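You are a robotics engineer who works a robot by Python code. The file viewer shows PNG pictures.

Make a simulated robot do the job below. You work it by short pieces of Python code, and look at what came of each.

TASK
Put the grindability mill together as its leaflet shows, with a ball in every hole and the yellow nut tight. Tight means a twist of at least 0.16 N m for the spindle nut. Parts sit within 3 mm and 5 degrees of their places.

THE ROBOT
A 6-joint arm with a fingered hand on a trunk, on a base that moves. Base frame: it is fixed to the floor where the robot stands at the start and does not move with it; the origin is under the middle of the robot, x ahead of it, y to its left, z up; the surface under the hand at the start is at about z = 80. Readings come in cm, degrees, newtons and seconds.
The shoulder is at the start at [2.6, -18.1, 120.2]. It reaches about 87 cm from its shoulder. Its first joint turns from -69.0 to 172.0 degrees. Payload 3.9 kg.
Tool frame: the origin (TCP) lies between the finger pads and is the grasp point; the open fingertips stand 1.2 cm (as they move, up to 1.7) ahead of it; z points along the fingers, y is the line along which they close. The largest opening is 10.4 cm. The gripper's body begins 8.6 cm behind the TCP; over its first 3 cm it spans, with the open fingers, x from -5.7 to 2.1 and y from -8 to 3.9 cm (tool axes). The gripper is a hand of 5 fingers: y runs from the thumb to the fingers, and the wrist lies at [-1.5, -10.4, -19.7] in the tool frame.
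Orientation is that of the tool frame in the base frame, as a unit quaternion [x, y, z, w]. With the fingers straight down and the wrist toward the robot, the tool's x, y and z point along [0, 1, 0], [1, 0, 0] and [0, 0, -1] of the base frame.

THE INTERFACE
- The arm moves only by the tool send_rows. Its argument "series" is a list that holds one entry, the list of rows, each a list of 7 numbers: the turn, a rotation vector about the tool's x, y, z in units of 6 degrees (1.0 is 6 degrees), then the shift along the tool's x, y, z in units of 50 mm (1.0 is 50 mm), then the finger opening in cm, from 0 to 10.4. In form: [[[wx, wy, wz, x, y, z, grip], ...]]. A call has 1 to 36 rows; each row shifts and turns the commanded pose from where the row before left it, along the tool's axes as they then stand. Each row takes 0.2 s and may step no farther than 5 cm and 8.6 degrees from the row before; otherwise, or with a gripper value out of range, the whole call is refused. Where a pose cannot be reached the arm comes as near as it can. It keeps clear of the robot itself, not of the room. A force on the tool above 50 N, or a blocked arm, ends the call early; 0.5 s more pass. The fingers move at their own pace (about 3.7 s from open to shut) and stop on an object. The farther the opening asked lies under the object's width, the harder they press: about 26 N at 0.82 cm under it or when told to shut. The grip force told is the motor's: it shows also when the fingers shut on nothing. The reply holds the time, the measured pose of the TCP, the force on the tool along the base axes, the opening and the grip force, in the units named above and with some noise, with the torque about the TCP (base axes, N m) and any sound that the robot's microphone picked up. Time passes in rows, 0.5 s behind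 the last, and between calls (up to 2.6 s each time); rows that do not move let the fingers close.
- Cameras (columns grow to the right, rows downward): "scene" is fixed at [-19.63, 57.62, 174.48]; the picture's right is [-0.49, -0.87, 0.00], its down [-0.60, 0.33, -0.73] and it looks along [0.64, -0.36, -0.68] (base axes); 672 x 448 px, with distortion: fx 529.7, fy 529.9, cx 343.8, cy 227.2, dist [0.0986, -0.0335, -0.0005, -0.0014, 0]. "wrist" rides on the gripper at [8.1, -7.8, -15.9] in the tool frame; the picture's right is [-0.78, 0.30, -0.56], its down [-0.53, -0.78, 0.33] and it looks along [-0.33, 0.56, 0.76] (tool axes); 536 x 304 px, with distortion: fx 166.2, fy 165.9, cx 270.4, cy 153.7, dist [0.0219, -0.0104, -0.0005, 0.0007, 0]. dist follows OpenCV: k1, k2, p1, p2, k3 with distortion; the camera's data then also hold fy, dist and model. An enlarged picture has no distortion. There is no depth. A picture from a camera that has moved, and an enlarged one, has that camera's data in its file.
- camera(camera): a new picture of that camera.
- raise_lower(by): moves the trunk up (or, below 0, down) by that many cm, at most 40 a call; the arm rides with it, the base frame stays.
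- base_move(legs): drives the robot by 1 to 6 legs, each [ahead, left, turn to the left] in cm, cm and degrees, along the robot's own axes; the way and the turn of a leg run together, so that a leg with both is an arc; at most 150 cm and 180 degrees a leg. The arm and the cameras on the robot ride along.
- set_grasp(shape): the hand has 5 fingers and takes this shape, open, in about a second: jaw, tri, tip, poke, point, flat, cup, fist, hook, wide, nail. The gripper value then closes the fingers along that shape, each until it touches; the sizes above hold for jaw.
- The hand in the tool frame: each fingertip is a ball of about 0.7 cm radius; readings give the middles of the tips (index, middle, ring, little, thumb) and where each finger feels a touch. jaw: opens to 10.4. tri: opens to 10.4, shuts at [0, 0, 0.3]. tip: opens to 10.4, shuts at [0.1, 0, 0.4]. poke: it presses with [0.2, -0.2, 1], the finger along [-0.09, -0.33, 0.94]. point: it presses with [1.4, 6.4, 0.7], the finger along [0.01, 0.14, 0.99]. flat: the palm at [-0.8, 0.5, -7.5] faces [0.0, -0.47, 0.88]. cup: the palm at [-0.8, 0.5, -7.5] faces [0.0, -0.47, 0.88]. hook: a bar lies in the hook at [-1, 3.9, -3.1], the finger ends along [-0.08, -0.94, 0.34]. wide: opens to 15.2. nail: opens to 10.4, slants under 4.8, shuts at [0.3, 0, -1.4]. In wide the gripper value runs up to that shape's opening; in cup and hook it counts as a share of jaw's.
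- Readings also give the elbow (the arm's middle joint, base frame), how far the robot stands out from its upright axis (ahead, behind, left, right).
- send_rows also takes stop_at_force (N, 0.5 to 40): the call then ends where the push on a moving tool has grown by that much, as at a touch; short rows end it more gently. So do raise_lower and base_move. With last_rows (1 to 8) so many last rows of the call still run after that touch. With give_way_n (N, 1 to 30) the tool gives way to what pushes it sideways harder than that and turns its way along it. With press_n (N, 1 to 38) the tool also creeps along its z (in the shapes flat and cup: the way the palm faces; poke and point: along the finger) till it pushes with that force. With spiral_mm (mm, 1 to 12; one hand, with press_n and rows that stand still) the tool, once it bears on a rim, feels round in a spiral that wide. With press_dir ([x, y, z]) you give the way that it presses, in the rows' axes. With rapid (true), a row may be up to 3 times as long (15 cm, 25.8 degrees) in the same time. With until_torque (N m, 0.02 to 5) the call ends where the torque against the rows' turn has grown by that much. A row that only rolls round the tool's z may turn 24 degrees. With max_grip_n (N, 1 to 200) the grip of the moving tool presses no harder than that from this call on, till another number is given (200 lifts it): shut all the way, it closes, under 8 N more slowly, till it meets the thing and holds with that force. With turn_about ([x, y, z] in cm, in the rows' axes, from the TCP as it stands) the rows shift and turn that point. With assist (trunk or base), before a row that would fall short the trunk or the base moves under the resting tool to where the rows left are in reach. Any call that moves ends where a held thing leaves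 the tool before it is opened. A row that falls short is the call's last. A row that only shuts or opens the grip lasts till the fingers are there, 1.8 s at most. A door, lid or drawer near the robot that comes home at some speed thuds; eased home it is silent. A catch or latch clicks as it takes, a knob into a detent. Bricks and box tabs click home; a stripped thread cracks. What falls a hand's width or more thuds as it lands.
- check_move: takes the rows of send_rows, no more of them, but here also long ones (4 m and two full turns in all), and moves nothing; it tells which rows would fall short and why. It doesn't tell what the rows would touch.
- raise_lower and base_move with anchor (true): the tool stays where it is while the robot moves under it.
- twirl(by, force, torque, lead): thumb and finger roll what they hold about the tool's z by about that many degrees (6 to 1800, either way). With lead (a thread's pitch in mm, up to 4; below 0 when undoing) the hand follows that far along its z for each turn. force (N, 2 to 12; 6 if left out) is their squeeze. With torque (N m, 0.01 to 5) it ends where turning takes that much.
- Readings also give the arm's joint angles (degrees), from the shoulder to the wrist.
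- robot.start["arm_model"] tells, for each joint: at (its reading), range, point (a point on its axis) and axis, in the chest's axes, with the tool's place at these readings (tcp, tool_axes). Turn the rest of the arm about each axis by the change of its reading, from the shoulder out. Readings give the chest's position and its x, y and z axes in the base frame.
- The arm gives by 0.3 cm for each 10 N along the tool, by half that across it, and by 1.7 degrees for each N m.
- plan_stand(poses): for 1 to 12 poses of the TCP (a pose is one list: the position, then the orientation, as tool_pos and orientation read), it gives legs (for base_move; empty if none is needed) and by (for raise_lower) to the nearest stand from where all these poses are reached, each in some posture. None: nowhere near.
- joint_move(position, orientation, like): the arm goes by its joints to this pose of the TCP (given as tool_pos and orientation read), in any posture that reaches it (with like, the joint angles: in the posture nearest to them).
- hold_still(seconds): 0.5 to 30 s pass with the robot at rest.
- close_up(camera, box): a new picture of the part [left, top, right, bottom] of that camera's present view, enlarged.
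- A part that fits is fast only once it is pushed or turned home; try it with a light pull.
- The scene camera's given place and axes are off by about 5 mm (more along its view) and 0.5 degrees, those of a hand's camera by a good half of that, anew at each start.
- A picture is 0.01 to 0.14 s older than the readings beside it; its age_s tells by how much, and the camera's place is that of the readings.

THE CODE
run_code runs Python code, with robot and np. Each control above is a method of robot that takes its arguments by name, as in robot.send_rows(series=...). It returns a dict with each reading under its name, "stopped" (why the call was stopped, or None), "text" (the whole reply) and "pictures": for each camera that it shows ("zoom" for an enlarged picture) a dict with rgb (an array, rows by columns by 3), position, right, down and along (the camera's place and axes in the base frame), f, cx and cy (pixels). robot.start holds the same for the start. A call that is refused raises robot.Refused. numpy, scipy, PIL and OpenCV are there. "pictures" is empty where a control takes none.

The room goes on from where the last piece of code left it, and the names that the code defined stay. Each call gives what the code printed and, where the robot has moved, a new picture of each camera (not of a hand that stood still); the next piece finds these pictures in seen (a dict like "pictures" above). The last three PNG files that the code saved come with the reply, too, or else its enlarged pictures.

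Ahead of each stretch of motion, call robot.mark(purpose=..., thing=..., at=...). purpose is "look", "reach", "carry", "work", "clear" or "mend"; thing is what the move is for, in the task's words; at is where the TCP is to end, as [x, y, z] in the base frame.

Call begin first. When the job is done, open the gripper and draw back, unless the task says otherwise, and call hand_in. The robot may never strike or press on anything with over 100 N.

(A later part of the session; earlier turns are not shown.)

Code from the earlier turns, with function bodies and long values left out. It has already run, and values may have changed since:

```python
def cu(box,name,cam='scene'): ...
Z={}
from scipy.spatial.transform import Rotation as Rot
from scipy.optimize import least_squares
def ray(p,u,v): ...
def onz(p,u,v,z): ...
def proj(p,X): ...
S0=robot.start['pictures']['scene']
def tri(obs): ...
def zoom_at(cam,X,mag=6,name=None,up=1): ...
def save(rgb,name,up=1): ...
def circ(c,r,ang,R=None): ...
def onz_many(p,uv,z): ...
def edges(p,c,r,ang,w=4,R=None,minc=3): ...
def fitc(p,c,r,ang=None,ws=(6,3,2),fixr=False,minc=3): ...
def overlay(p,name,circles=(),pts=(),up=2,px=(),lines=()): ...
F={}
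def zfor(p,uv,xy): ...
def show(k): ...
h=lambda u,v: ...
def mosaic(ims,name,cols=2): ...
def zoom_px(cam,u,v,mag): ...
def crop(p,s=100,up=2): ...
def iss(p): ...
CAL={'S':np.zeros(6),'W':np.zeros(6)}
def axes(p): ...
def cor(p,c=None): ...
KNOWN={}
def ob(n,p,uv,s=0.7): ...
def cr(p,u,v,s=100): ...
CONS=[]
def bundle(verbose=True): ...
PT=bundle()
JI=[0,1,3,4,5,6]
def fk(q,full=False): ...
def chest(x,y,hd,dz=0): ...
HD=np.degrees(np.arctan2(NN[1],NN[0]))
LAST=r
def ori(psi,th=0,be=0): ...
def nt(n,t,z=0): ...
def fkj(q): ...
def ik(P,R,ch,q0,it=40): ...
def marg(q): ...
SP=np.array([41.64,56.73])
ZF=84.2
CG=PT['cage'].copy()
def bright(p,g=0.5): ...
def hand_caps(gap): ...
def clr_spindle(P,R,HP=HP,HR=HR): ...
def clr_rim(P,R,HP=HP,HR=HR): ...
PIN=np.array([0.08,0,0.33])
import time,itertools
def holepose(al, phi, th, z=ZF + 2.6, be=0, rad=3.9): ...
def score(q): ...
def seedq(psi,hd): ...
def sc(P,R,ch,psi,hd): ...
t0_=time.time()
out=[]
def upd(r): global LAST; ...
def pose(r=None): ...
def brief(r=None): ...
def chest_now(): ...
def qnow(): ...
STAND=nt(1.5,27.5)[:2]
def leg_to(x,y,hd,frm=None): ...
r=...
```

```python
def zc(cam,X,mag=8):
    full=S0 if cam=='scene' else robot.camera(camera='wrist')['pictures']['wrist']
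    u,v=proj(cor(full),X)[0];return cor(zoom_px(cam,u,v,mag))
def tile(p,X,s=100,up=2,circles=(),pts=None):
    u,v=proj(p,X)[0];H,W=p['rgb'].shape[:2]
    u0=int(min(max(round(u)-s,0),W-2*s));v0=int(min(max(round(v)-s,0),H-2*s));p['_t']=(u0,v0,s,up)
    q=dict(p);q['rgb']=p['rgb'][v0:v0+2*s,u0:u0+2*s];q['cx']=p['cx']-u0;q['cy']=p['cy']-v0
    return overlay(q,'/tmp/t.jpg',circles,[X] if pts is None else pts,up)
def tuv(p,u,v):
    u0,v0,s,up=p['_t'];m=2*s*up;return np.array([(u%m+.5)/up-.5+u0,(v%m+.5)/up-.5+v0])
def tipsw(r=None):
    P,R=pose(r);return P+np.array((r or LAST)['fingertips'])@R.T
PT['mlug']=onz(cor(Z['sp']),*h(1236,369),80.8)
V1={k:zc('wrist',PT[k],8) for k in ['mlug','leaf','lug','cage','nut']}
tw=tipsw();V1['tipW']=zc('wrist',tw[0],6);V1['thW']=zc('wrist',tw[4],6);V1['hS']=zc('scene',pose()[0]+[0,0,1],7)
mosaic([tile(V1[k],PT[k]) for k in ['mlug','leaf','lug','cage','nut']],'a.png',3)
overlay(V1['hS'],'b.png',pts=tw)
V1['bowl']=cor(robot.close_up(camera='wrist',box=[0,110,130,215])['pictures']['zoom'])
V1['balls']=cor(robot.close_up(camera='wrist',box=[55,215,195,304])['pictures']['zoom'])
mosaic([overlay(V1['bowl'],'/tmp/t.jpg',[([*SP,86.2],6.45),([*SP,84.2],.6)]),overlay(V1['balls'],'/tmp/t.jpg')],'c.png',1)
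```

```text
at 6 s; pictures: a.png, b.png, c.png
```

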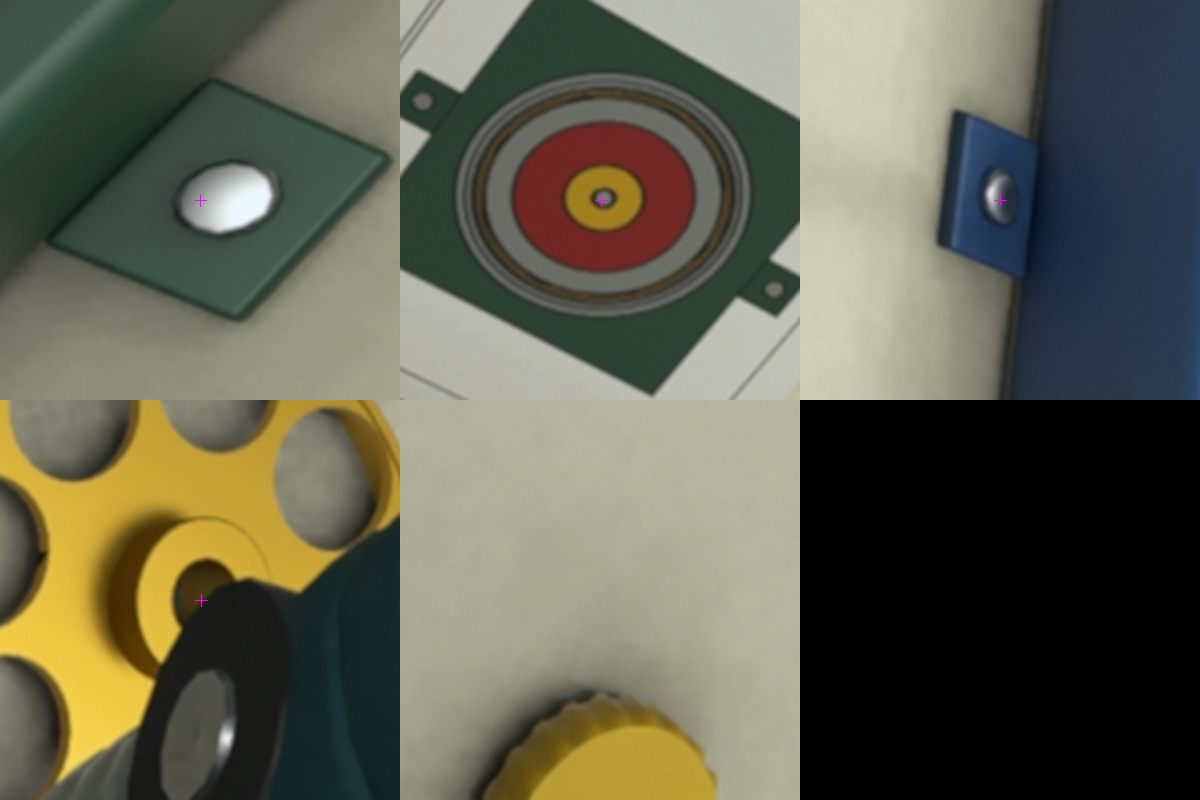

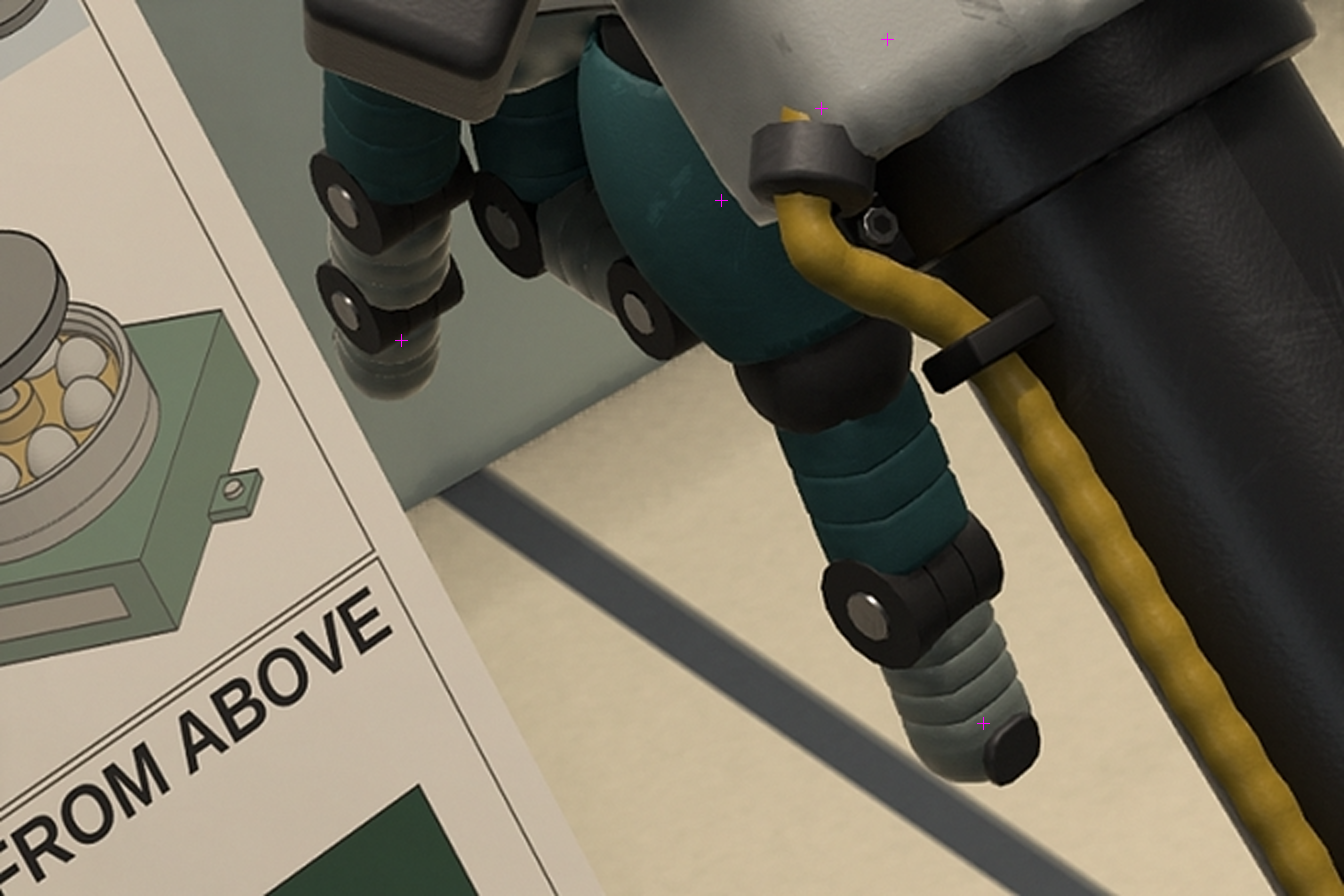

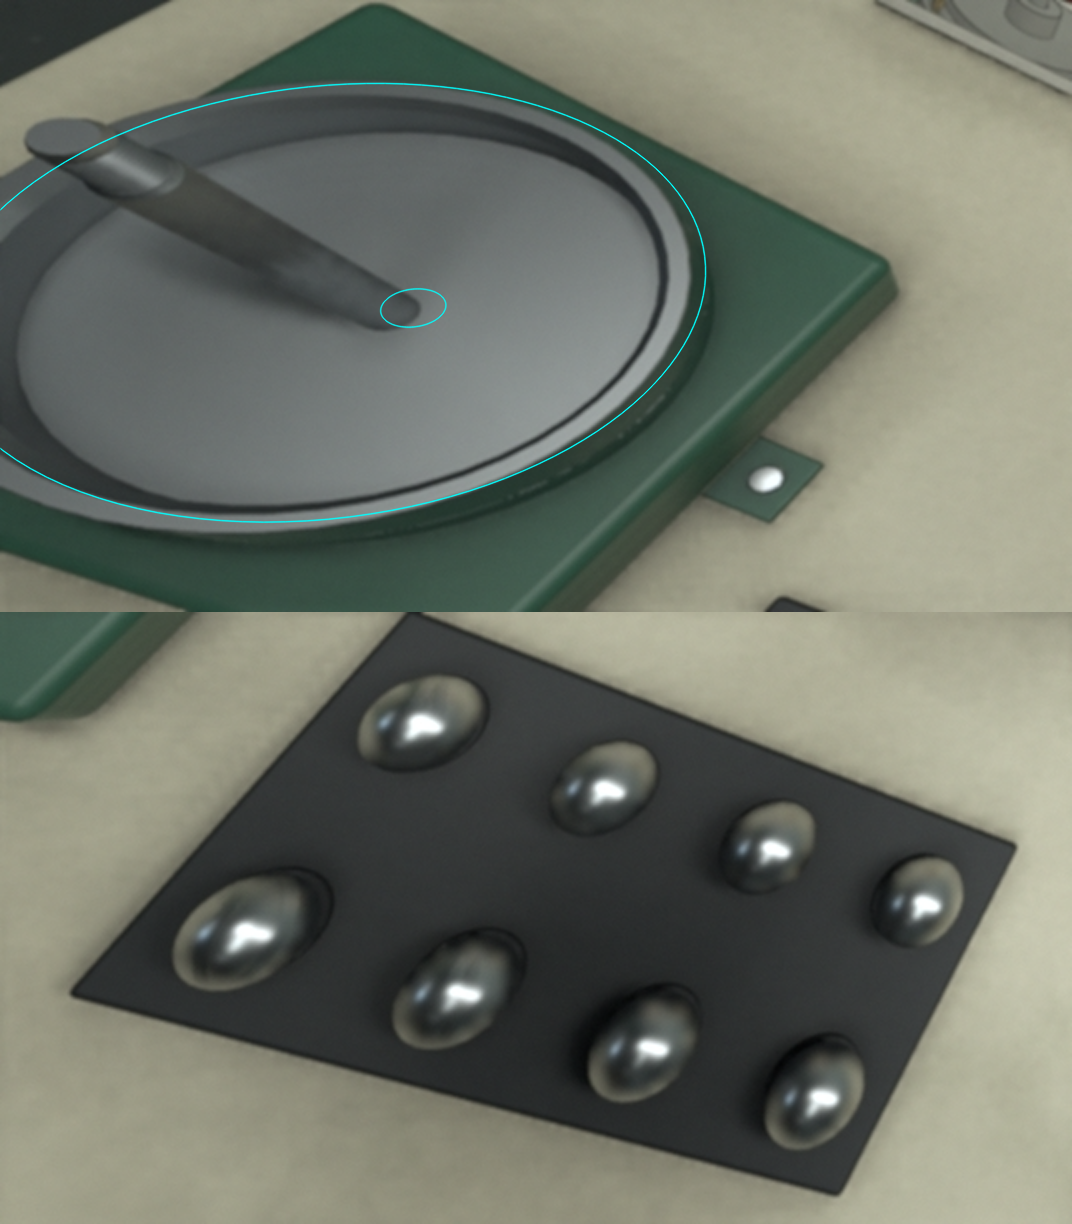

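```python
ob('mlug',Z['sp'],h(1236,369),.8);ob('mlug',V1['mlug'],tuv(V1['mlug'],226,199),1.)
ob('leaf',V1['leaf'],tuv(V1['leaf'],604,198.5),.5);ob('lug',V1['lug'],tuv(V1['lug'],1002,197),1)
p=V1['cage'];f=fitc(p,onz(p,*tuv(p,207,598),82.3),0.67,ws=(3,2),fixr=True);print(f['c'],f['n']);ob('cage',p,f['uv'],.7)
p=V1['bowl'];f=fitc(p,onz(p,*h(62,135),96.5),0.39,ws=(2,2));print(f['c'],f['r'],f['n']);ob('sptop',p,f['uv'],.6);ob('sptop',Z['sp'],F['sp_top']['uv'],.4)
f=fitc(p,[SP[0]-.35,SP[1]+.25,86.2],6.5,ws=(6,4,2));print(f['c'],f['r'],f['n']);ob('rim',p,f['uv'],.5);ob('rim',Z['sp'],F['rim_o']['uv'],.4)
im1=overlay(p,'/tmp/t.jpg',[(f['c'],f['r'])])
CONS.append(lambda X:(X['sptop']-X['rim'])[:2]/0.02)
ob('tip0b',V1['hS'],h(388,350),2);KNOWN['tip0b']=(tw[0],0.07)
ob('tip4b',V1['hS'],h(970,728),2.5);KNOWN['tip4b']=(tw[4],0.07)
def fitsph(p,c,r=1.2,ws=(5,3,2),fixr=False,minc=6):
    c=np.array(c,float);o=np.array(p['position'])
    for w in ws:
        d=c-o;D=np.linalg.norm(d);d/=D;a=np.cross(d,[0,0,1.]) if abs(d[2])<.99 else np.cross(d,[1,0,0.]);a/=np.linalg.norm(a);Rm=np.c_[a,np.cross(d,a),d]
        e=edges(p,c,r/np.sqrt(1-(r/D)**2),np.arange(0,360,4.),w,Rm,minc)
        Dd=np.array([ray(p,*uv)[1] for uv in e])@Rm;P=D*Dd[:,:2]/Dd[:,2:]
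        px=D/p['f'];f=lambda x:np.linalg.norm(P-x[:2],axis=1)-(r if fixr else x[2])
        s=least_squares(f,[0,0,r],loss='cauchy',f_scale=0.6*px);c=c+Rm[:,:2]@s.x[:2];r=r if fixr else s.x[2]
    ok=np.abs(f(s.x))<1.5*px
    return dict(c=c,r=r,R=Rm,uv=proj(p,c)[0],n=ok.sum())
su=[(188,262),(268,197),(345,135),(418,77),(261,331),(342,263),(419,198),(493,136)]
wu=[(421,722),(604,786),(769,845),(920,899),(240,933),(455,993),(643,1047),(814,1097)]
ps=cor(Z['balls']);pw=V1['balls'];cs=[];cw=[]
for i in range(8):
    a=fitsph(ps,onz(ps,*su[i],82),1.22,ws=(2,2));b=fitsph(pw,onz(pw,*h(wu[i][0],wu[i][1]-612),82),1.2,ws=(2,2))
    print(i,a['r'],a['n'],b['r'],b['n']);cs.append((a['c'],a['r'],a['R']));cw.append((b['c'],b['r'],b['R']))
    ob('b%d'%i,ps,a['uv'],.8);ob('b%d'%i,pw,b['uv'],.8)
overlay(ps,'a.png',cs);mosaic([im1,overlay(pw,'/tmp/t.jpg',cw)],'b.png',1)
PT=bundle()
```

```text
[61.28 17.87 82.3 ] 56
[41.24 56.91 96.5 ] 0.4030868899898227 80
[41.23 56.94 86.2 ] 6.548576629225835 67
0 1.261177511122739 78 1.257585076919268 75
1 1.264086490591909 80 1.145940037283909 83
2 1.2647194866021059 74 1.166007934290978 69
3 1.2612167372884286 80 1.2559423500778213 72
4 1.2110996177039446 78 1.2333668784075922 62
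5 1.2222023640799218 78 1.1891862597718914 53
6 1.236284140262359 75 1.1864973918053048 66
7 1.2640091383459282 74 1.242500296257268 68
S [ 0.47 -0.02  0.21  0.2  -0.16  0.25] [0.09 0.08 0.07 0.17 0.17 0.15]
W [-0.12 -0.09  0.05  0.09 -0.09  0.29] [0.1  0.09 0.07 0.05 0.06 0.11] cost 11.769553132637952
pose 0 [ 44.83  36.56 128.28] [-0.02  0.02  0.01  0.    0.01 -0.  ]
pose 1 [ 51.47  -6.49 128.42] [ 0.01 -0.02 -0.   -0.   -0.01  0.01]
b0 [40.2  41.16 82.09] [0.11 0.07 0.14] S[-0.1  0. ] W0[0.  0.1]
b1 [41.66 36.38 82.02] [0.11 0.07 0.14] S[-0.7  0.1] W0[0.4 0.9]
b2 [43.07 31.58 82.02] [0.11 0.07 0.15] S[-0.5  0.1] W0[0.4 0.6]
b3 [44.42 26.79 82.12] [0.11 0.07 0.15] S[ 0.1 -0. ] W0[-0.1 -0.1]
b4 [35.17 39.74 82.09] [0.11 0.07 0.14] S[ 0.1 -0. ] W0[-0.  -0.1]
b5 [36.55 34.93 82.14] [0.11 0.07 0.14] S[ 0.6 -0.1] W0[-0.4 -0.6]
b6 [37.94 30.16 82.21] [0.11 0.07 0.14] S[ 0.4 -0.1] W0[-0.3 -0.4]
b7 [39.41 25.34 82.16] [0.1  0.07 0.14] S[ 0.2 -0.1] W0[-0.2 -0.2]
bnut [ 83.87 -12.91  81.74] [0.13 0.1  0.13] S[0. 0.] W1[ 0. -0.]
cage [61.24 17.82 82.3 ] [0.11 0.07 0.11] S[-0.1 -0. ] W1[0.  0.1] W0[0.  0.3]
leaf [74.99 30.59 85.97] [0.12 0.08 0.12] S[-0.1  0.1] W1[-0.  0.] W0[0.1 0. ]
lug [ 63.12 -14.3   80.87] [0.1  0.08 0.12] S[-0.   0.1] W1[-0.  0.] W0[ 0.3 -0. ]
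mlug [43.88 47.73 80.71] [0.12 0.08 0.14] S[0.6 0.1] W0[-0.2 -0.7]
nut [43.11 10.95 81.71] [0.1  0.07 0.12] S[-0. -0.] W1[0. 0.]
rim [41.32 56.57 86.88] [0.12 0.08 0.13] W0[-0.  0.] S[-0.2  0.1]
ring [ 65.57 -63.76  83.53] [0.13 0.17 0.15] S[ 0.1 -0.1] W1[-0.3 -0. ]
rod [ 64.3  -18.09 107.04] [0.08 0.08 0.1 ] S[-0.1 -0. ] W1[0. 0.]
s_dip [ 64.64 -13.19 113.84] [0.11 0.08 0.11] S[0. 0.] W1[ 0. -0.]
s_pip [ 63.78 -13.   116.21] [0.12 0.08 0.11] S[0.4 0.3] W1[ 0.  -0.3]
s_th [ 54.15 -13.68 114.45] [0.07 0.07 0.09] S[ 0. -0.] W1[-0. -0.]
sptop [41.32 56.59 96.92] [0.11 0.07 0.11] W0[0.  0.2] S[ 0.1 -0.1]
tip0 [ 65.18 -14.02 112.3 ] [0.06 0.05 0.06] S[-0.7  0.7] W1[ 0.  -0.7]
tip0b [ 60.3   32.81 112.22] [0.06 0.06 0.06] S[ 0.9 -0.6]
tip1 [ 65.29 -15.76 112.13] [0.06 0.05 0.06] S[0.1 1.5] W1[-0.3 -0.8]
tip2 [ 65.3  -17.4  112.64] [0.06 0.06 0.06] S[ 1.1 -0.6] W1[0.6 0.4]
tip4 [ 53.47 -14.59 112.41] [0.06 0.06 0.06] S[-2.6 -0.6] W1[1.7 0.1]
tip4b [ 49.1   29.26 112.17] [0.06 0.06 0.06] S[1.3 0.6]
at 6 s; pictures: a.png, b.png
```

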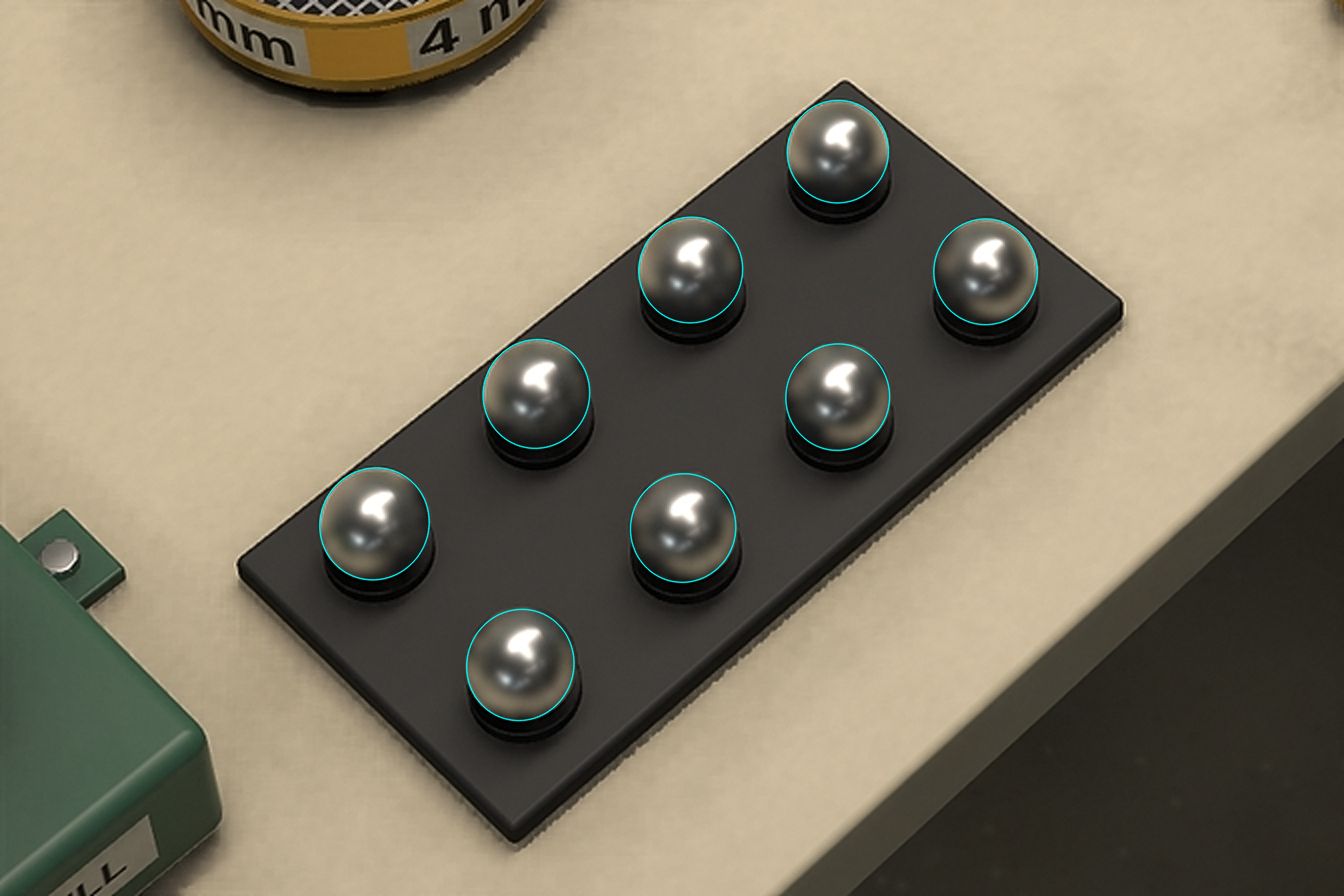

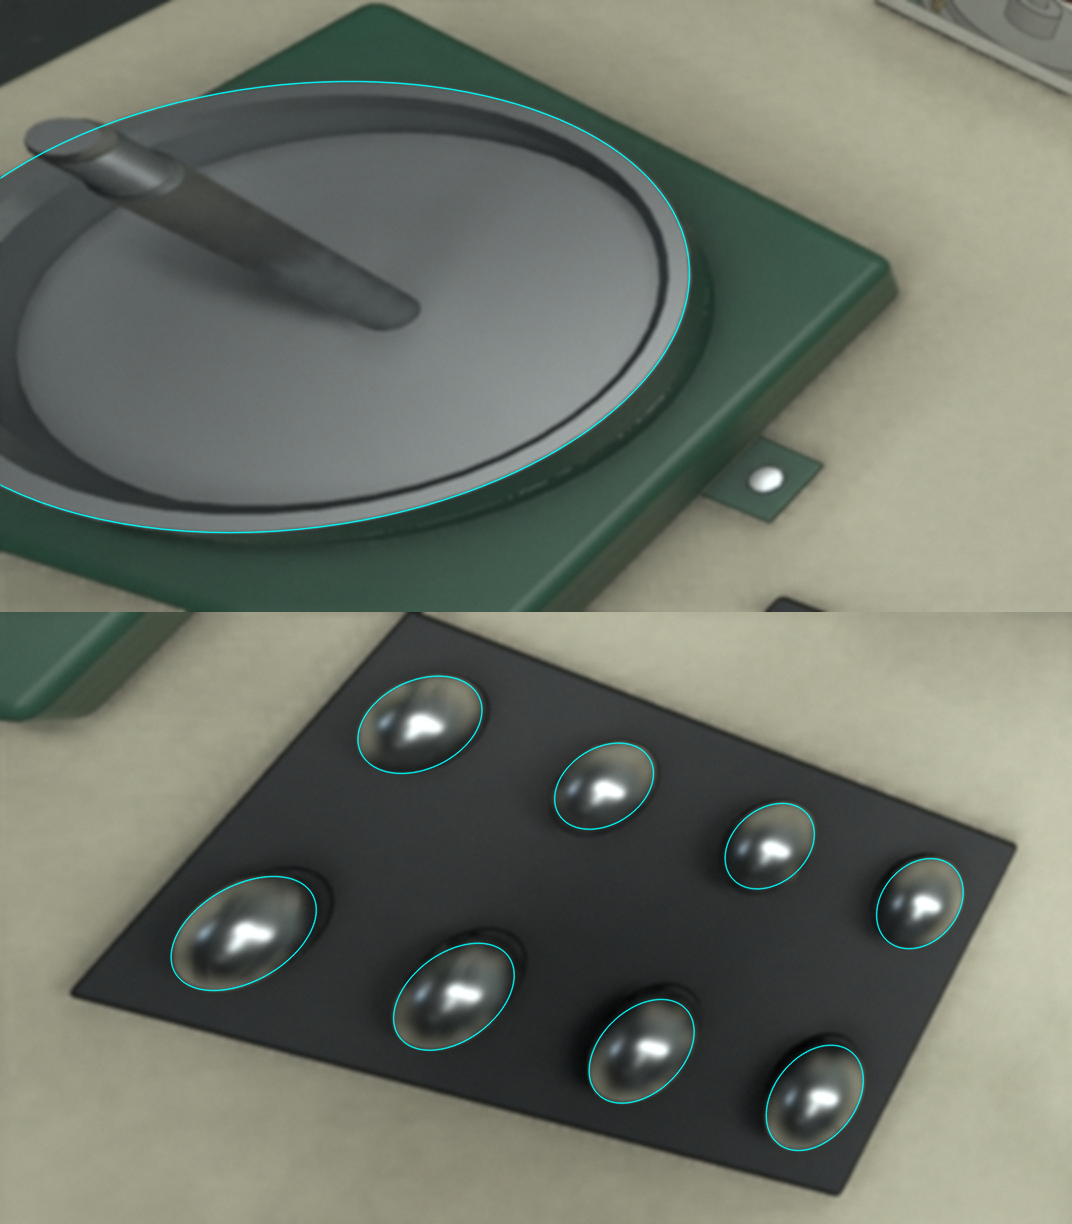

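```python
SP=(PT['sptop'][:2]+PT['rim'][:2])/2;ZT=PT['sptop'][2];ZF=PT['rim'][2]-2.0
from scipy.spatial.transform import Slerp
def plan(wps,start=None,vmax=18,wmax=38,acc=35,blend=4):
    """wps: (P,R[,v]) ; flowing path with rounded corners, sampled each 0.2 s"""
    P0_,R0_=start or pose()
    Ps=[P0_]+[np.array(w[0],float) for w in wps];Rs=[R0_]+[w[1] for w in wps];Vs=[w[2] if len(w)>2 and w[2] else vmax for w in wps]
    n=len(wps);ang=[np.degrees(Rot.from_matrix(Rs[i].T@Rs[i+1]).magnitude()) for i in range(n)]
    L=np.array([max(np.linalg.norm(Ps[i+1]-Ps[i]),ang[i]*0.25,1e-4) for i in range(n)]);S=np.r_[0,np.cumsum(L)]
    sl=Slerp(S,Rot.from_matrix(Rs));PA=np.array(Ps)
    lin=lambda s:np.array([np.interp(s,S,PA[:,k]) for k in range(3)]).T
    s=np.linspace(0,S[-1],max(60,int(S[-1]/0.1)));s[-1]=S[-1];X=lin(s);Q=sl(s).as_quat()
    for i in range(1,n):
        b=min(blend,L[i-1]*(0.5 if i>1 else 0.6),L[i]*(0.5 if i<n-1 else 0.6));m=np.abs(s-S[i])<b
        if not m.any(): continue
        u=((s[m]-S[i]+b)/(2*b))[:,None]
        X[m]=(1-u)**2*lin(S[i]-b)+2*u*(1-u)*PA[i]+u**2*lin(S[i]+b)
        Rc=Rot.from_matrix(Rs[i]);va=(Rc.inv()*sl(S[i]-b)).as_rotvec();vb=(Rc.inv()*sl(S[i]+b)).as_rotvec()
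        Q[m]=(Rc*Rot.from_rotvec((1-u)**2*va+u**2*vb)).as_quat()
    RR=Rot.from_quat(Q);dx=np.linalg.norm(np.diff(X,axis=0),axis=1);da=np.degrees((RR[:-1].inv()*RR[1:]).magnitude())
    ds=np.maximum(np.maximum(dx,0.25*da),1e-7);seg=np.clip(np.searchsorted(S,(s[1:]+s[:-1])/2)-1,0,n-1)
    vl=ds/np.maximum(np.maximum(dx/np.array(Vs)[seg],da/wmax),1e-9)
    v=np.r_[0,np.minimum(vl[1:],vl[:-1]),0]
    for i in range(len(ds)): v[i+1]=min(v[i+1],np.sqrt(v[i]**2+2*acc*ds[i]))
    for i in range(len(ds))[::-1]: v[i]=min(v[i],np.sqrt(v[i+1]**2+2*acc*ds[i]))
    T=np.r_[0,np.cumsum(2*ds/(v[1:]+v[:-1]))];N=max(1,int(np.ceil(T[-1]/0.2)));tt=np.linspace(0,T[-1],N+1)[1:];tt[-1]=T[-1]
    XP=np.array([np.interp(tt,T,X[:,k]) for k in range(3)]).T;XR=Slerp(T,RR)(tt).as_matrix()
    return list(zip(XP,XR))
def rows_of(path,grip,start=None):
    P,R=start or pose();rows=[];G=np.broadcast_to(grip,(len(path),))
    for (P1,R1),g in zip(path,G):
        w=np.degrees(Rot.from_matrix(R.T@R1).as_rotvec())/6;d=R.T@(P1-P)/5
        rows.append([float(x) for x in (*w,*d,g)]);P,R=P1,R1
    return rows
def ikcheck(path,q=None,ch=None,verbose=True):
    q=qnow() if q is None else q;ch=ch or chest_now();E=[];Qs=[q];Zs=[]
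    for P,R in path:
        q,e,pts=ik(P,R,ch,q);E.append(e);Qs.append(q);Zs.append(pts[2:,2].min())
    Qs=np.array(Qs);m=np.min([marg(x) for x in Qs[1:]],axis=0)
    if verbose: print(len(path),'rows; ik err %.2f'%max(E),'margins',np.round(m),'max step',np.round(np.abs(np.diff(Qs,axis=0)).max(0)),'end',np.round(q),'low link %.0f'%min(Zs))
    return max(E),m,Qs
def go(wps,grip,pk={},**kw):
    path=plan(wps,**pk);e,m,_=ikcheck(path);assert e<0.3
    rows=rows_of(path,grip)
    for i in range(0,len(rows),36):
        r=upd(robot.send_rows(series=[rows[i:i+36]],**kw))
        if r['stopped']: break
    P,R=pose();print('off',P-path[-1][0],np.degrees(Rot.from_matrix(R@path[-1][1].T).as_rotvec()));brief();return r
CG=PT['cage'].copy();Rc=ori(3,26)
PIN=np.array([0.05,0,0.3])
Pg=np.r_[CG[:2],82.03]-Rc@PIN
wps=[(Pg+[-0.5,0.5,9],Rc),(Pg+[0,0,2.5],Rc)]
path=plan(wps);ikcheck(path)
print(robot.check_move(series=[rows_of(path,4.2)])['text'])
robot.mark(purpose='reach',thing='ball cage',at=Pg.tolist())
r=go(wps,4.2)
```

```text
12 rows; ik err 0.00 margins [ 94.  11.  52. 130.  18. 156.] max step [3. 4. 7. 6. 6. 4.] end [ 31.  14.  56.  34. -48.   6.] low link 98
every row is in reach
fingertips at the last pose, as now bent (base frame): [[66.9, 18.3, 85.0], [60.8, 15.0, 89.0], [60.6, 13.2, 89.0], [60.6, 12.0, 89.1], [55.1, 17.7, 84.9]]
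12 rows; ik err 0.00 margins [ 94.  11.  52. 130.  18. 156.] max step [3. 4. 7. 6. 6. 4.] end [ 31.  14.  56.  34. -48.   6.] low link 98
off [-0.08  0.18  0.23] [-0.24 -0.11 -0.03]
stopped None; clock 9.5; tool_pos [61.17, 17.82, 85.01]; orientation [0.671, 0.707, 0.154, -0.161]; wrist_force [0.3, -0.2, -0.3]; ft_torque [0.0, 0.01, -0.01]; finger_gap 4.08; grasp_force 0.0; shape tip; fingertips [[0.06, 2.77, 0.4], [-0.97, -0.39, -4.75], [-2.51, -0.69, -5.56], [-3.62, -0.79, -6.06], [0.01, -2.91, 0.34]]; joint angles [29.8, 14.0, 0.0, 58.8, 32.8, -49.4, 7.8]; joints allow a turn about the tool's z of [80.0, -30.0]; robot x, y, heading [-6.24, 28.03, 17.4]
at 10 s; pictures: scene, wrist
```

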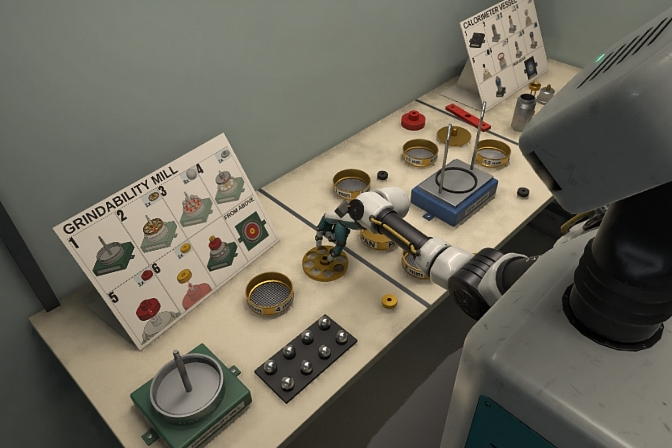

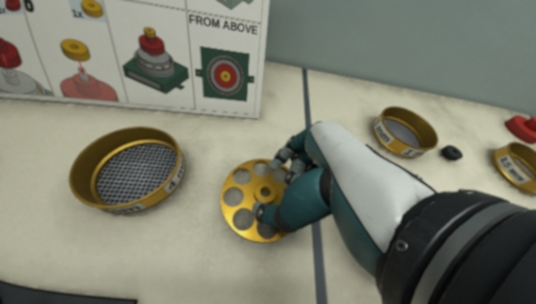

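```python
tw=tipsw();print(tw[[0,4]],tw[[0,4]].mean(0))
PT['weight']=onz(cor(Z['weight']),*F['w_hole']['uv'],84.2)
V2={k:zc('wrist',PT[k],8) for k in ['leaf','bnut','weight']}
V2['c']=zc('wrist',CG,3.5);V2['s']=zc('scene',CG+[0,0,2],8)
mosaic([tile(V2[k],PT[k]) for k in ['leaf','bnut','weight']],'a.png',3)
overlay(V2['c'],'b.png',[(CG,0.67),(CG,1.38)],tw[[0,4]]);overlay(V2['s'],'c.png',[(CG,0.67)],tw[[0,4]])
print(V2['c']['_raw']['position'],seen['wrist']['position'])
```

```text
[[63.93 18.19 84.68]
 [58.26 17.83 84.7 ]] [61.09 18.01 84.69]
[ 53.21  17.82 102.87] [ 53.21  17.82 102.87]
at 10 s; pictures: a.png, b.png, c.png
```

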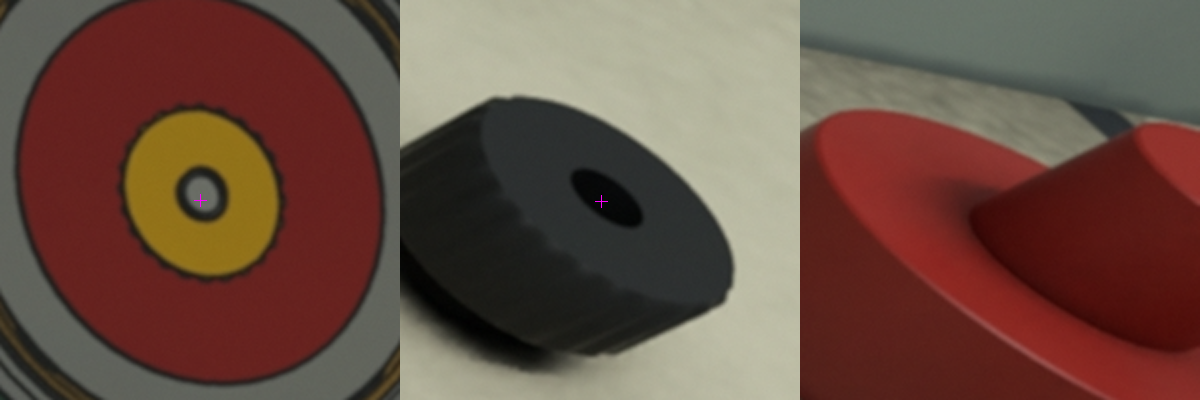

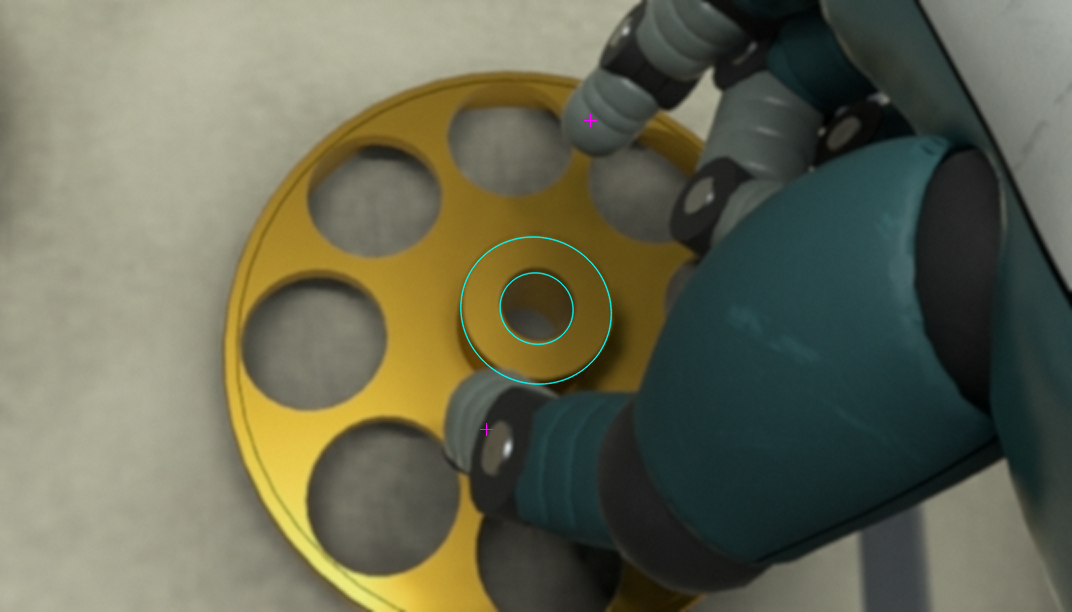

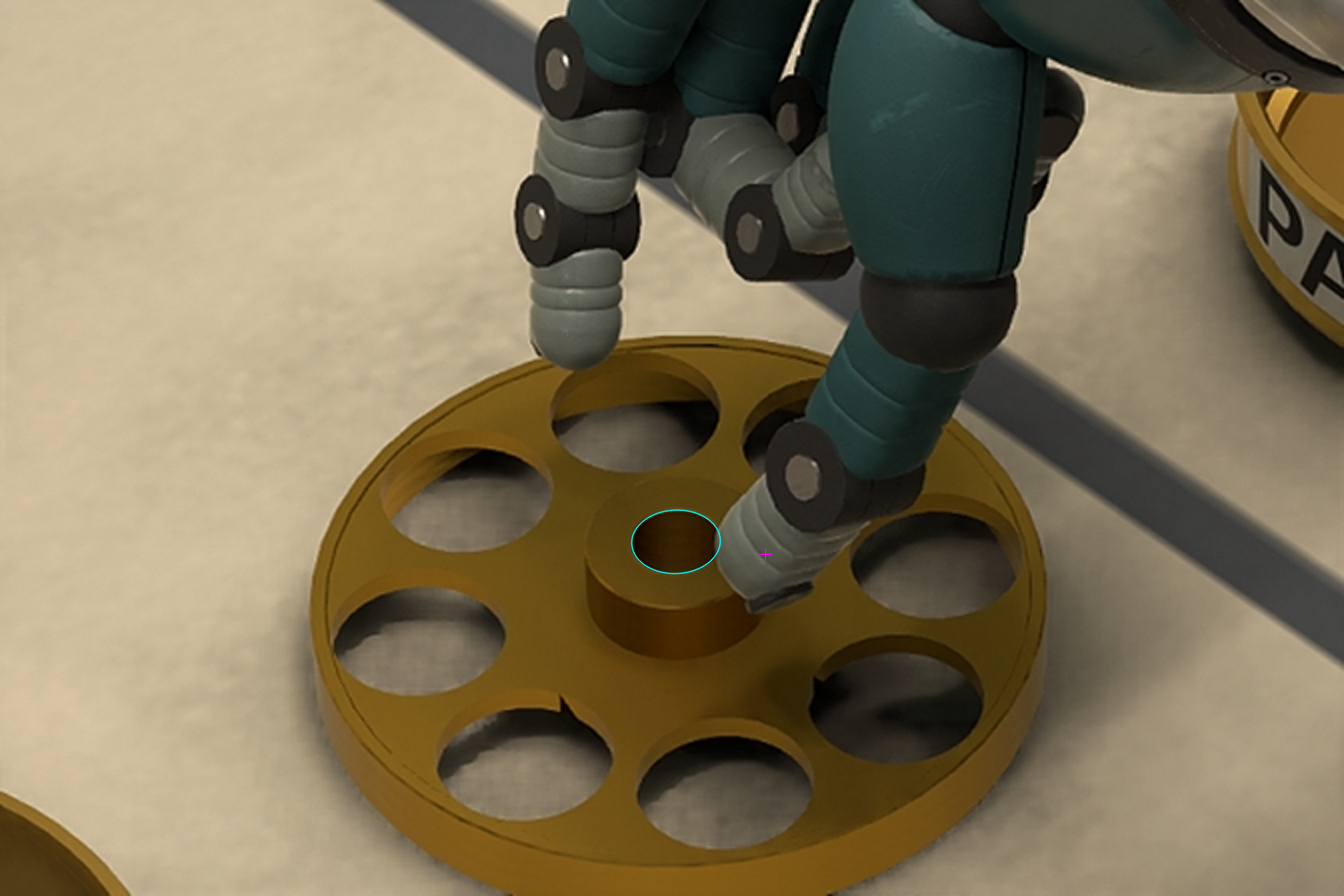

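```python
ob('leaf',V2['leaf'],tuv(V2['leaf'],202.5,194),.6);ob('bnut',V2['bnut'],tuv(V2['bnut'],607,198),1)
f=fitc(V2['c'],CG,0.67,ws=(3,2));print(f['c'],f['r'],f['n']);ob('cage',V2['c'],f['uv'],.4)
ob('tip0c',V2['s'],h(576,324),2);ob('tip0c',V2['c'],h(600,119),1.5);KNOWN['tip0c']=(tw[0],0.07)
ob('tip4c',V2['s'],h(768,551),2.5);KNOWN['tip4c']=(tw[4],0.07)
PT=bundle(False);print(CAL,[(k,PT[k]) for k in ('cage','sptop','rim','b0','b7','nut')])
CG=PT['cage'].copy();zp=zfor(cor(Z['cage6']),F['cage_disc']['uv'],CG[:2]);print('plate',zp)
PIN=np.array([0.02,-0.05,0.36])
Pg=np.r_[CG[:2],zp[0]+0.74]-Rc@PIN
r=go([(Pg+[0,0,0.5],Rc,2.5),(Pg,Rc,0.7)],4.08,stop_at_force=3)
print(tipsw()[[0,4]],tipsw()[[0,4]].mean(0))
```

```text
[61.32 17.83 82.3 ] 0.6910790853040867 90
{'S': array([ 0.49, -0.04,  0.24,  0.23, -0.1 ,  0.24]), 'W': array([-0.09, -0.09,  0.07,  0.07, -0.07,  0.28])} [('cage', array([61.25, 17.85, 82.31])), ('sptop', array([41.33, 56.61, 96.92])), ('rim', array([41.33, 56.6 , 86.89])), ('b0', array([40.21, 41.19, 82.09])), ('b7', array([39.42, 25.37, 82.15])), ('nut', array([43.12, 10.99, 81.7 ]))]
plate (np.float64(81.20046465208793), np.float64(0.05477257188733194))
9 rows; ik err 0.01 margins [ 97.  37.  45. 127.  67. 166.] max step [1. 0. 4. 1. 2. 2.] end [ 34.  14.  47.  37. -43.   1.] low link 95
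off [-0.01  0.03  0.25] [-0.24 -0.11 -0.03]
Traceback (most recent call last):
  File "code25", line 10, in <module>
    r=go([(Pg+[0,0,0.5],Rc,2.5),(Pg,Rc,0.7)],4.08,stop_at_force=3)
  File "code23", line 48, in go
    P,R=pose();print('off',P-path[-1][0],np.degrees(Rot.from_matrix(R@path[-1][1].T).as_rotvec()));brief();return r
                                                                                                   ~~~~~^^
  File "code20", line 11, in brief
    print('; '.join('%s %s'%(k,np.array(v).tolist() if not isinstance(v,(str,dict,type(None))) else v) for k,v in r.items() if k not in skip))
          ~~~~~~~~~^^^^^^^^^^^^^^^^^^^^^^^^^^^^^^^^^^^^^^^^^^^^^^^^^^^^^^^^^^^^^^^^^^^^^^^^^^^^^^^^^^^^^^^^^^^^^^^^^^^^^^^^^^^^^^^^^^^^^^^^^^
  File "code20", line 11, in <genexpr>
    print('; '.join('%s %s'%(k,np.array(v).tolist() if not isinstance(v,(str,dict,type(None))) else v) for k,v in r.items() if k not in skip))
                               ~~~~~~~~^^^
ValueError: setting an array element with a sequence. The requested array has an inhomogeneous shape after 1 dimensions. The detected shape was (5,) + inhomogeneous part.
at 12 s; pictures: scene, wrist
```

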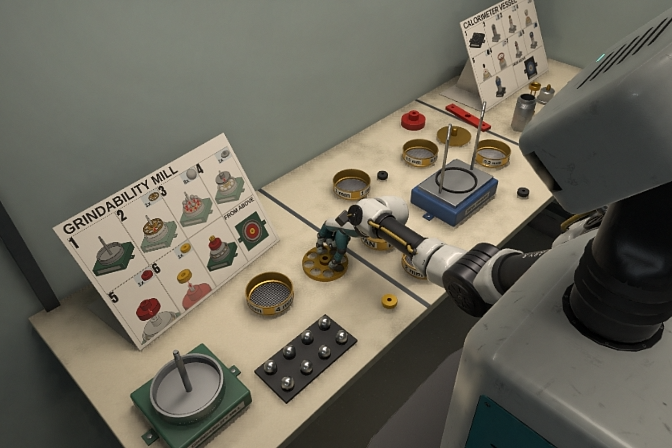

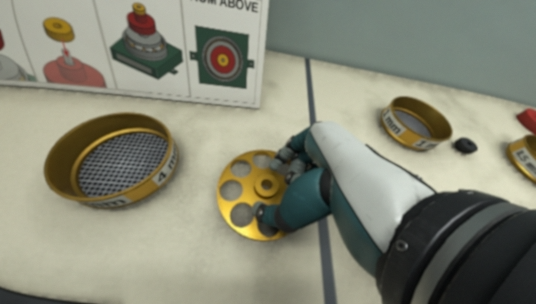

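```python
def brief(r=None):
    r=r or LAST
    skip=('chest','stands out','elbow','trunk travel','joints allow')
    print('; '.join(l for l in r['text'].split('\n') if not l.startswith(skip)))
brief();print(LAST['stopped']);tw=tipsw();print(tw[[0,4]],Pg)
V2['c']=zc('wrist',CG,6);V2['s']=zc('scene',CG+[0,0,1],12)
overlay(V2['c'],'b.png',[(CG,0.67),(CG,1.38)],tw[[0,4]]);overlay(V2['s'],'c.png',[(CG,0.67)],tw[[0,4]])
```

```text
clock: 11.6; tool_pos: [61.3, 17.71, 82.51]; orientation: [0.671, 0.707, 0.154, -0.161]; wrist_force: [0.1, 0.1, 2.1]; ft_torque: [-0.04, 0.05, 0.01]; finger_gap: 4.08; grasp_force: 0.0; shape: tip; fingertips: [[0.06, 2.77, 0.4], [-0.97, -0.39, -4.75], [-2.51, -0.69, -5.56], [-3.62, -0.79, -6.06], [0.01, -2.91, 0.34]]; touch: [-, -, -, -, [-0.5, -3.08, 1.15]]; joint angles: [32.0, 13.5, 0.0, 50.7, 35.4, -44.7, 3.1]; robot x, y, heading: [-6.24, 28.03, 17.4]
None
[[64.06 18.08 82.18]
 [58.39 17.72 82.2 ]] [61.31 17.68 82.26]
at 12 s; pictures: b.png, c.png
```

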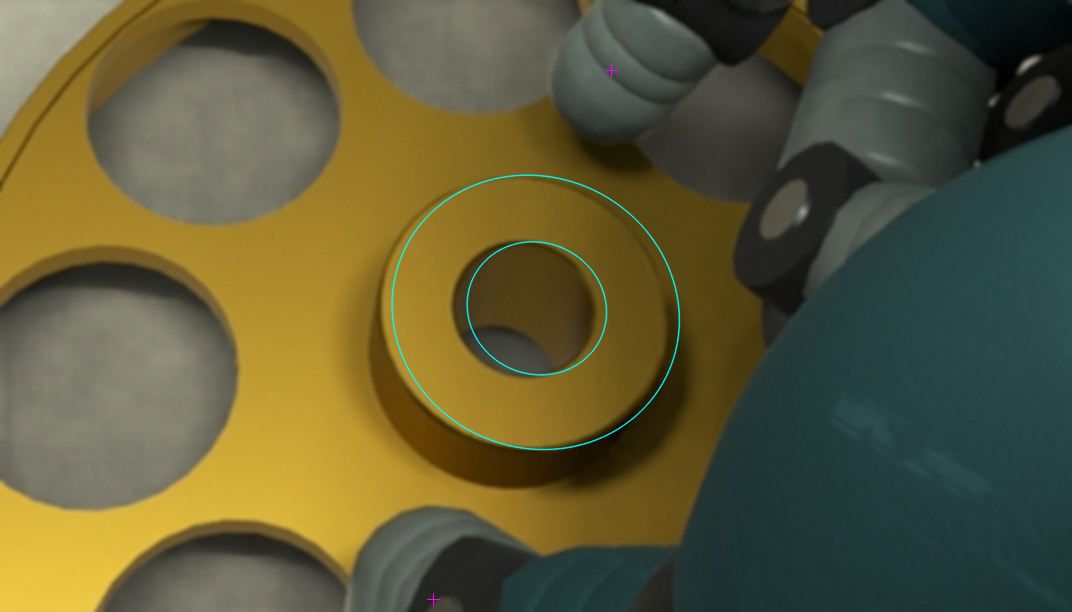

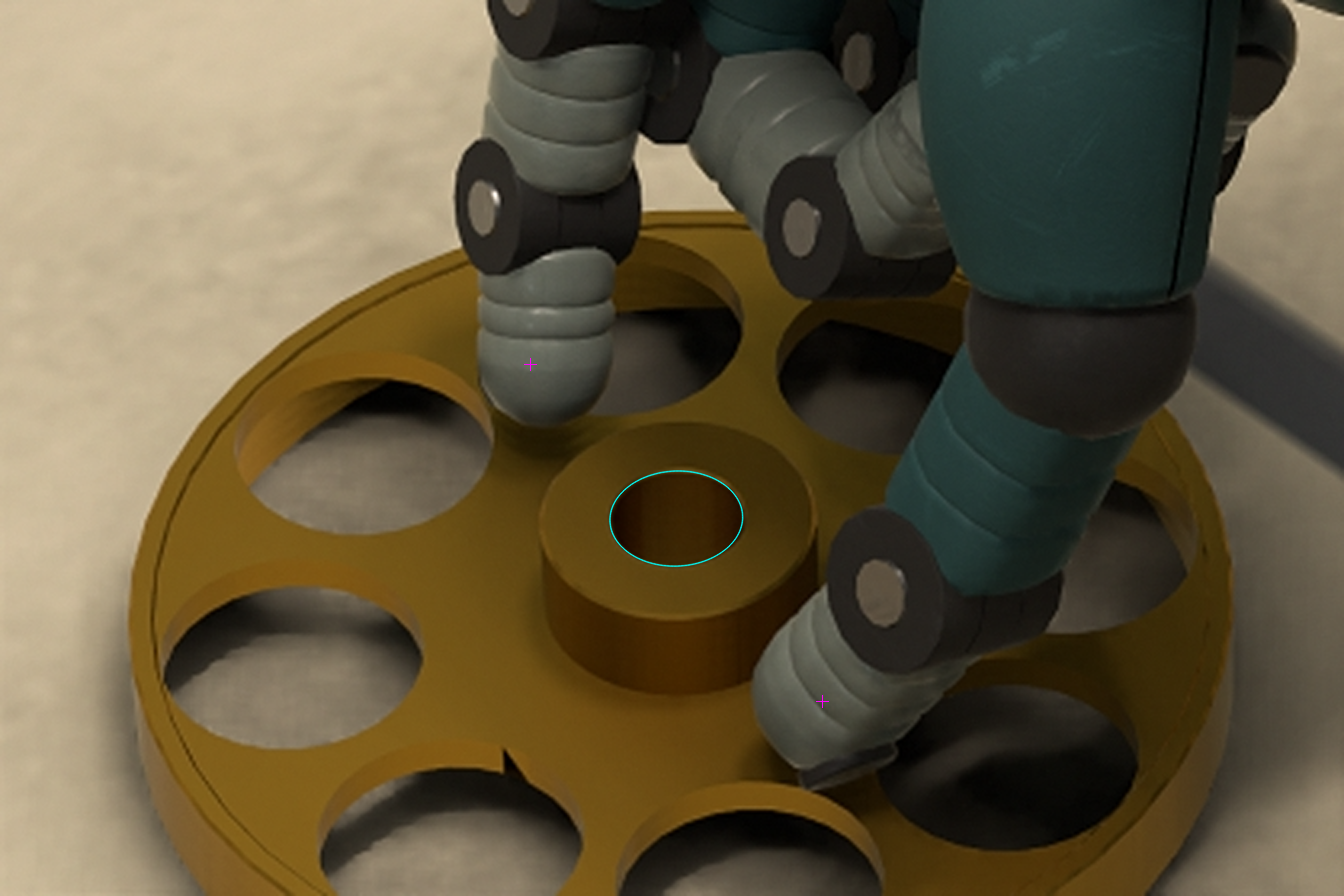

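```python
P,R=pose()
rows=rows_of([(P+[0,0.07,0],R)],3.8)+[[0,0,0,0,0,0,0.0],[0,0,0,0,0,0,0.0],[0,0,0,0,0,0,0.0]]
r=upd(robot.send_rows(series=[rows],max_grip_n=14));brief()
tw=tipsw();print(tw[[0,4]])
V2['c']=zc('wrist',CG,6);V2['s']=zc('scene',CG+[0,0,1],12)
overlay(V2['c'],'b.png',[(CG,0.67),(CG,1.38)],tw[[0,4]]);overlay(V2['s'],'c.png',[(CG,0.67)],tw[[0,4]])
```

```text
clock: 13.2; tool_pos: [61.21, 17.78, 82.38]; orientation: [0.669, 0.708, 0.154, -0.162]; wrist_force: [-1.1, 1.3, 1.2]; mean force: [-1.31, -0.13, 1.57]; ft_torque: [0.03, 0.0, 0.04]; finger_gap: 2.92; grasp_force: 11.0; shape: tip; fingertips: [[0.09, 1.97, 0.28], [-0.93, -0.38, -5.83], [-2.49, -0.58, -6.54], [-3.6, -0.7, -6.99], [0.16, -1.86, 0.16]]; touch: [[-0.01, 1.38, 0.29], -, -, -, [0.06, -1.41, 0.31]]; joint angles: [32.1, 13.4, 0.0, 50.5, 35.4, -44.6, 3.0]; robot x, y, heading: [-6.24, 28.03, 17.4]
[[63.17 18.09 82.17]
 [59.34 17.89 82.3 ]]
at 13 s; pictures: scene, wrist, b.png, c.png
```

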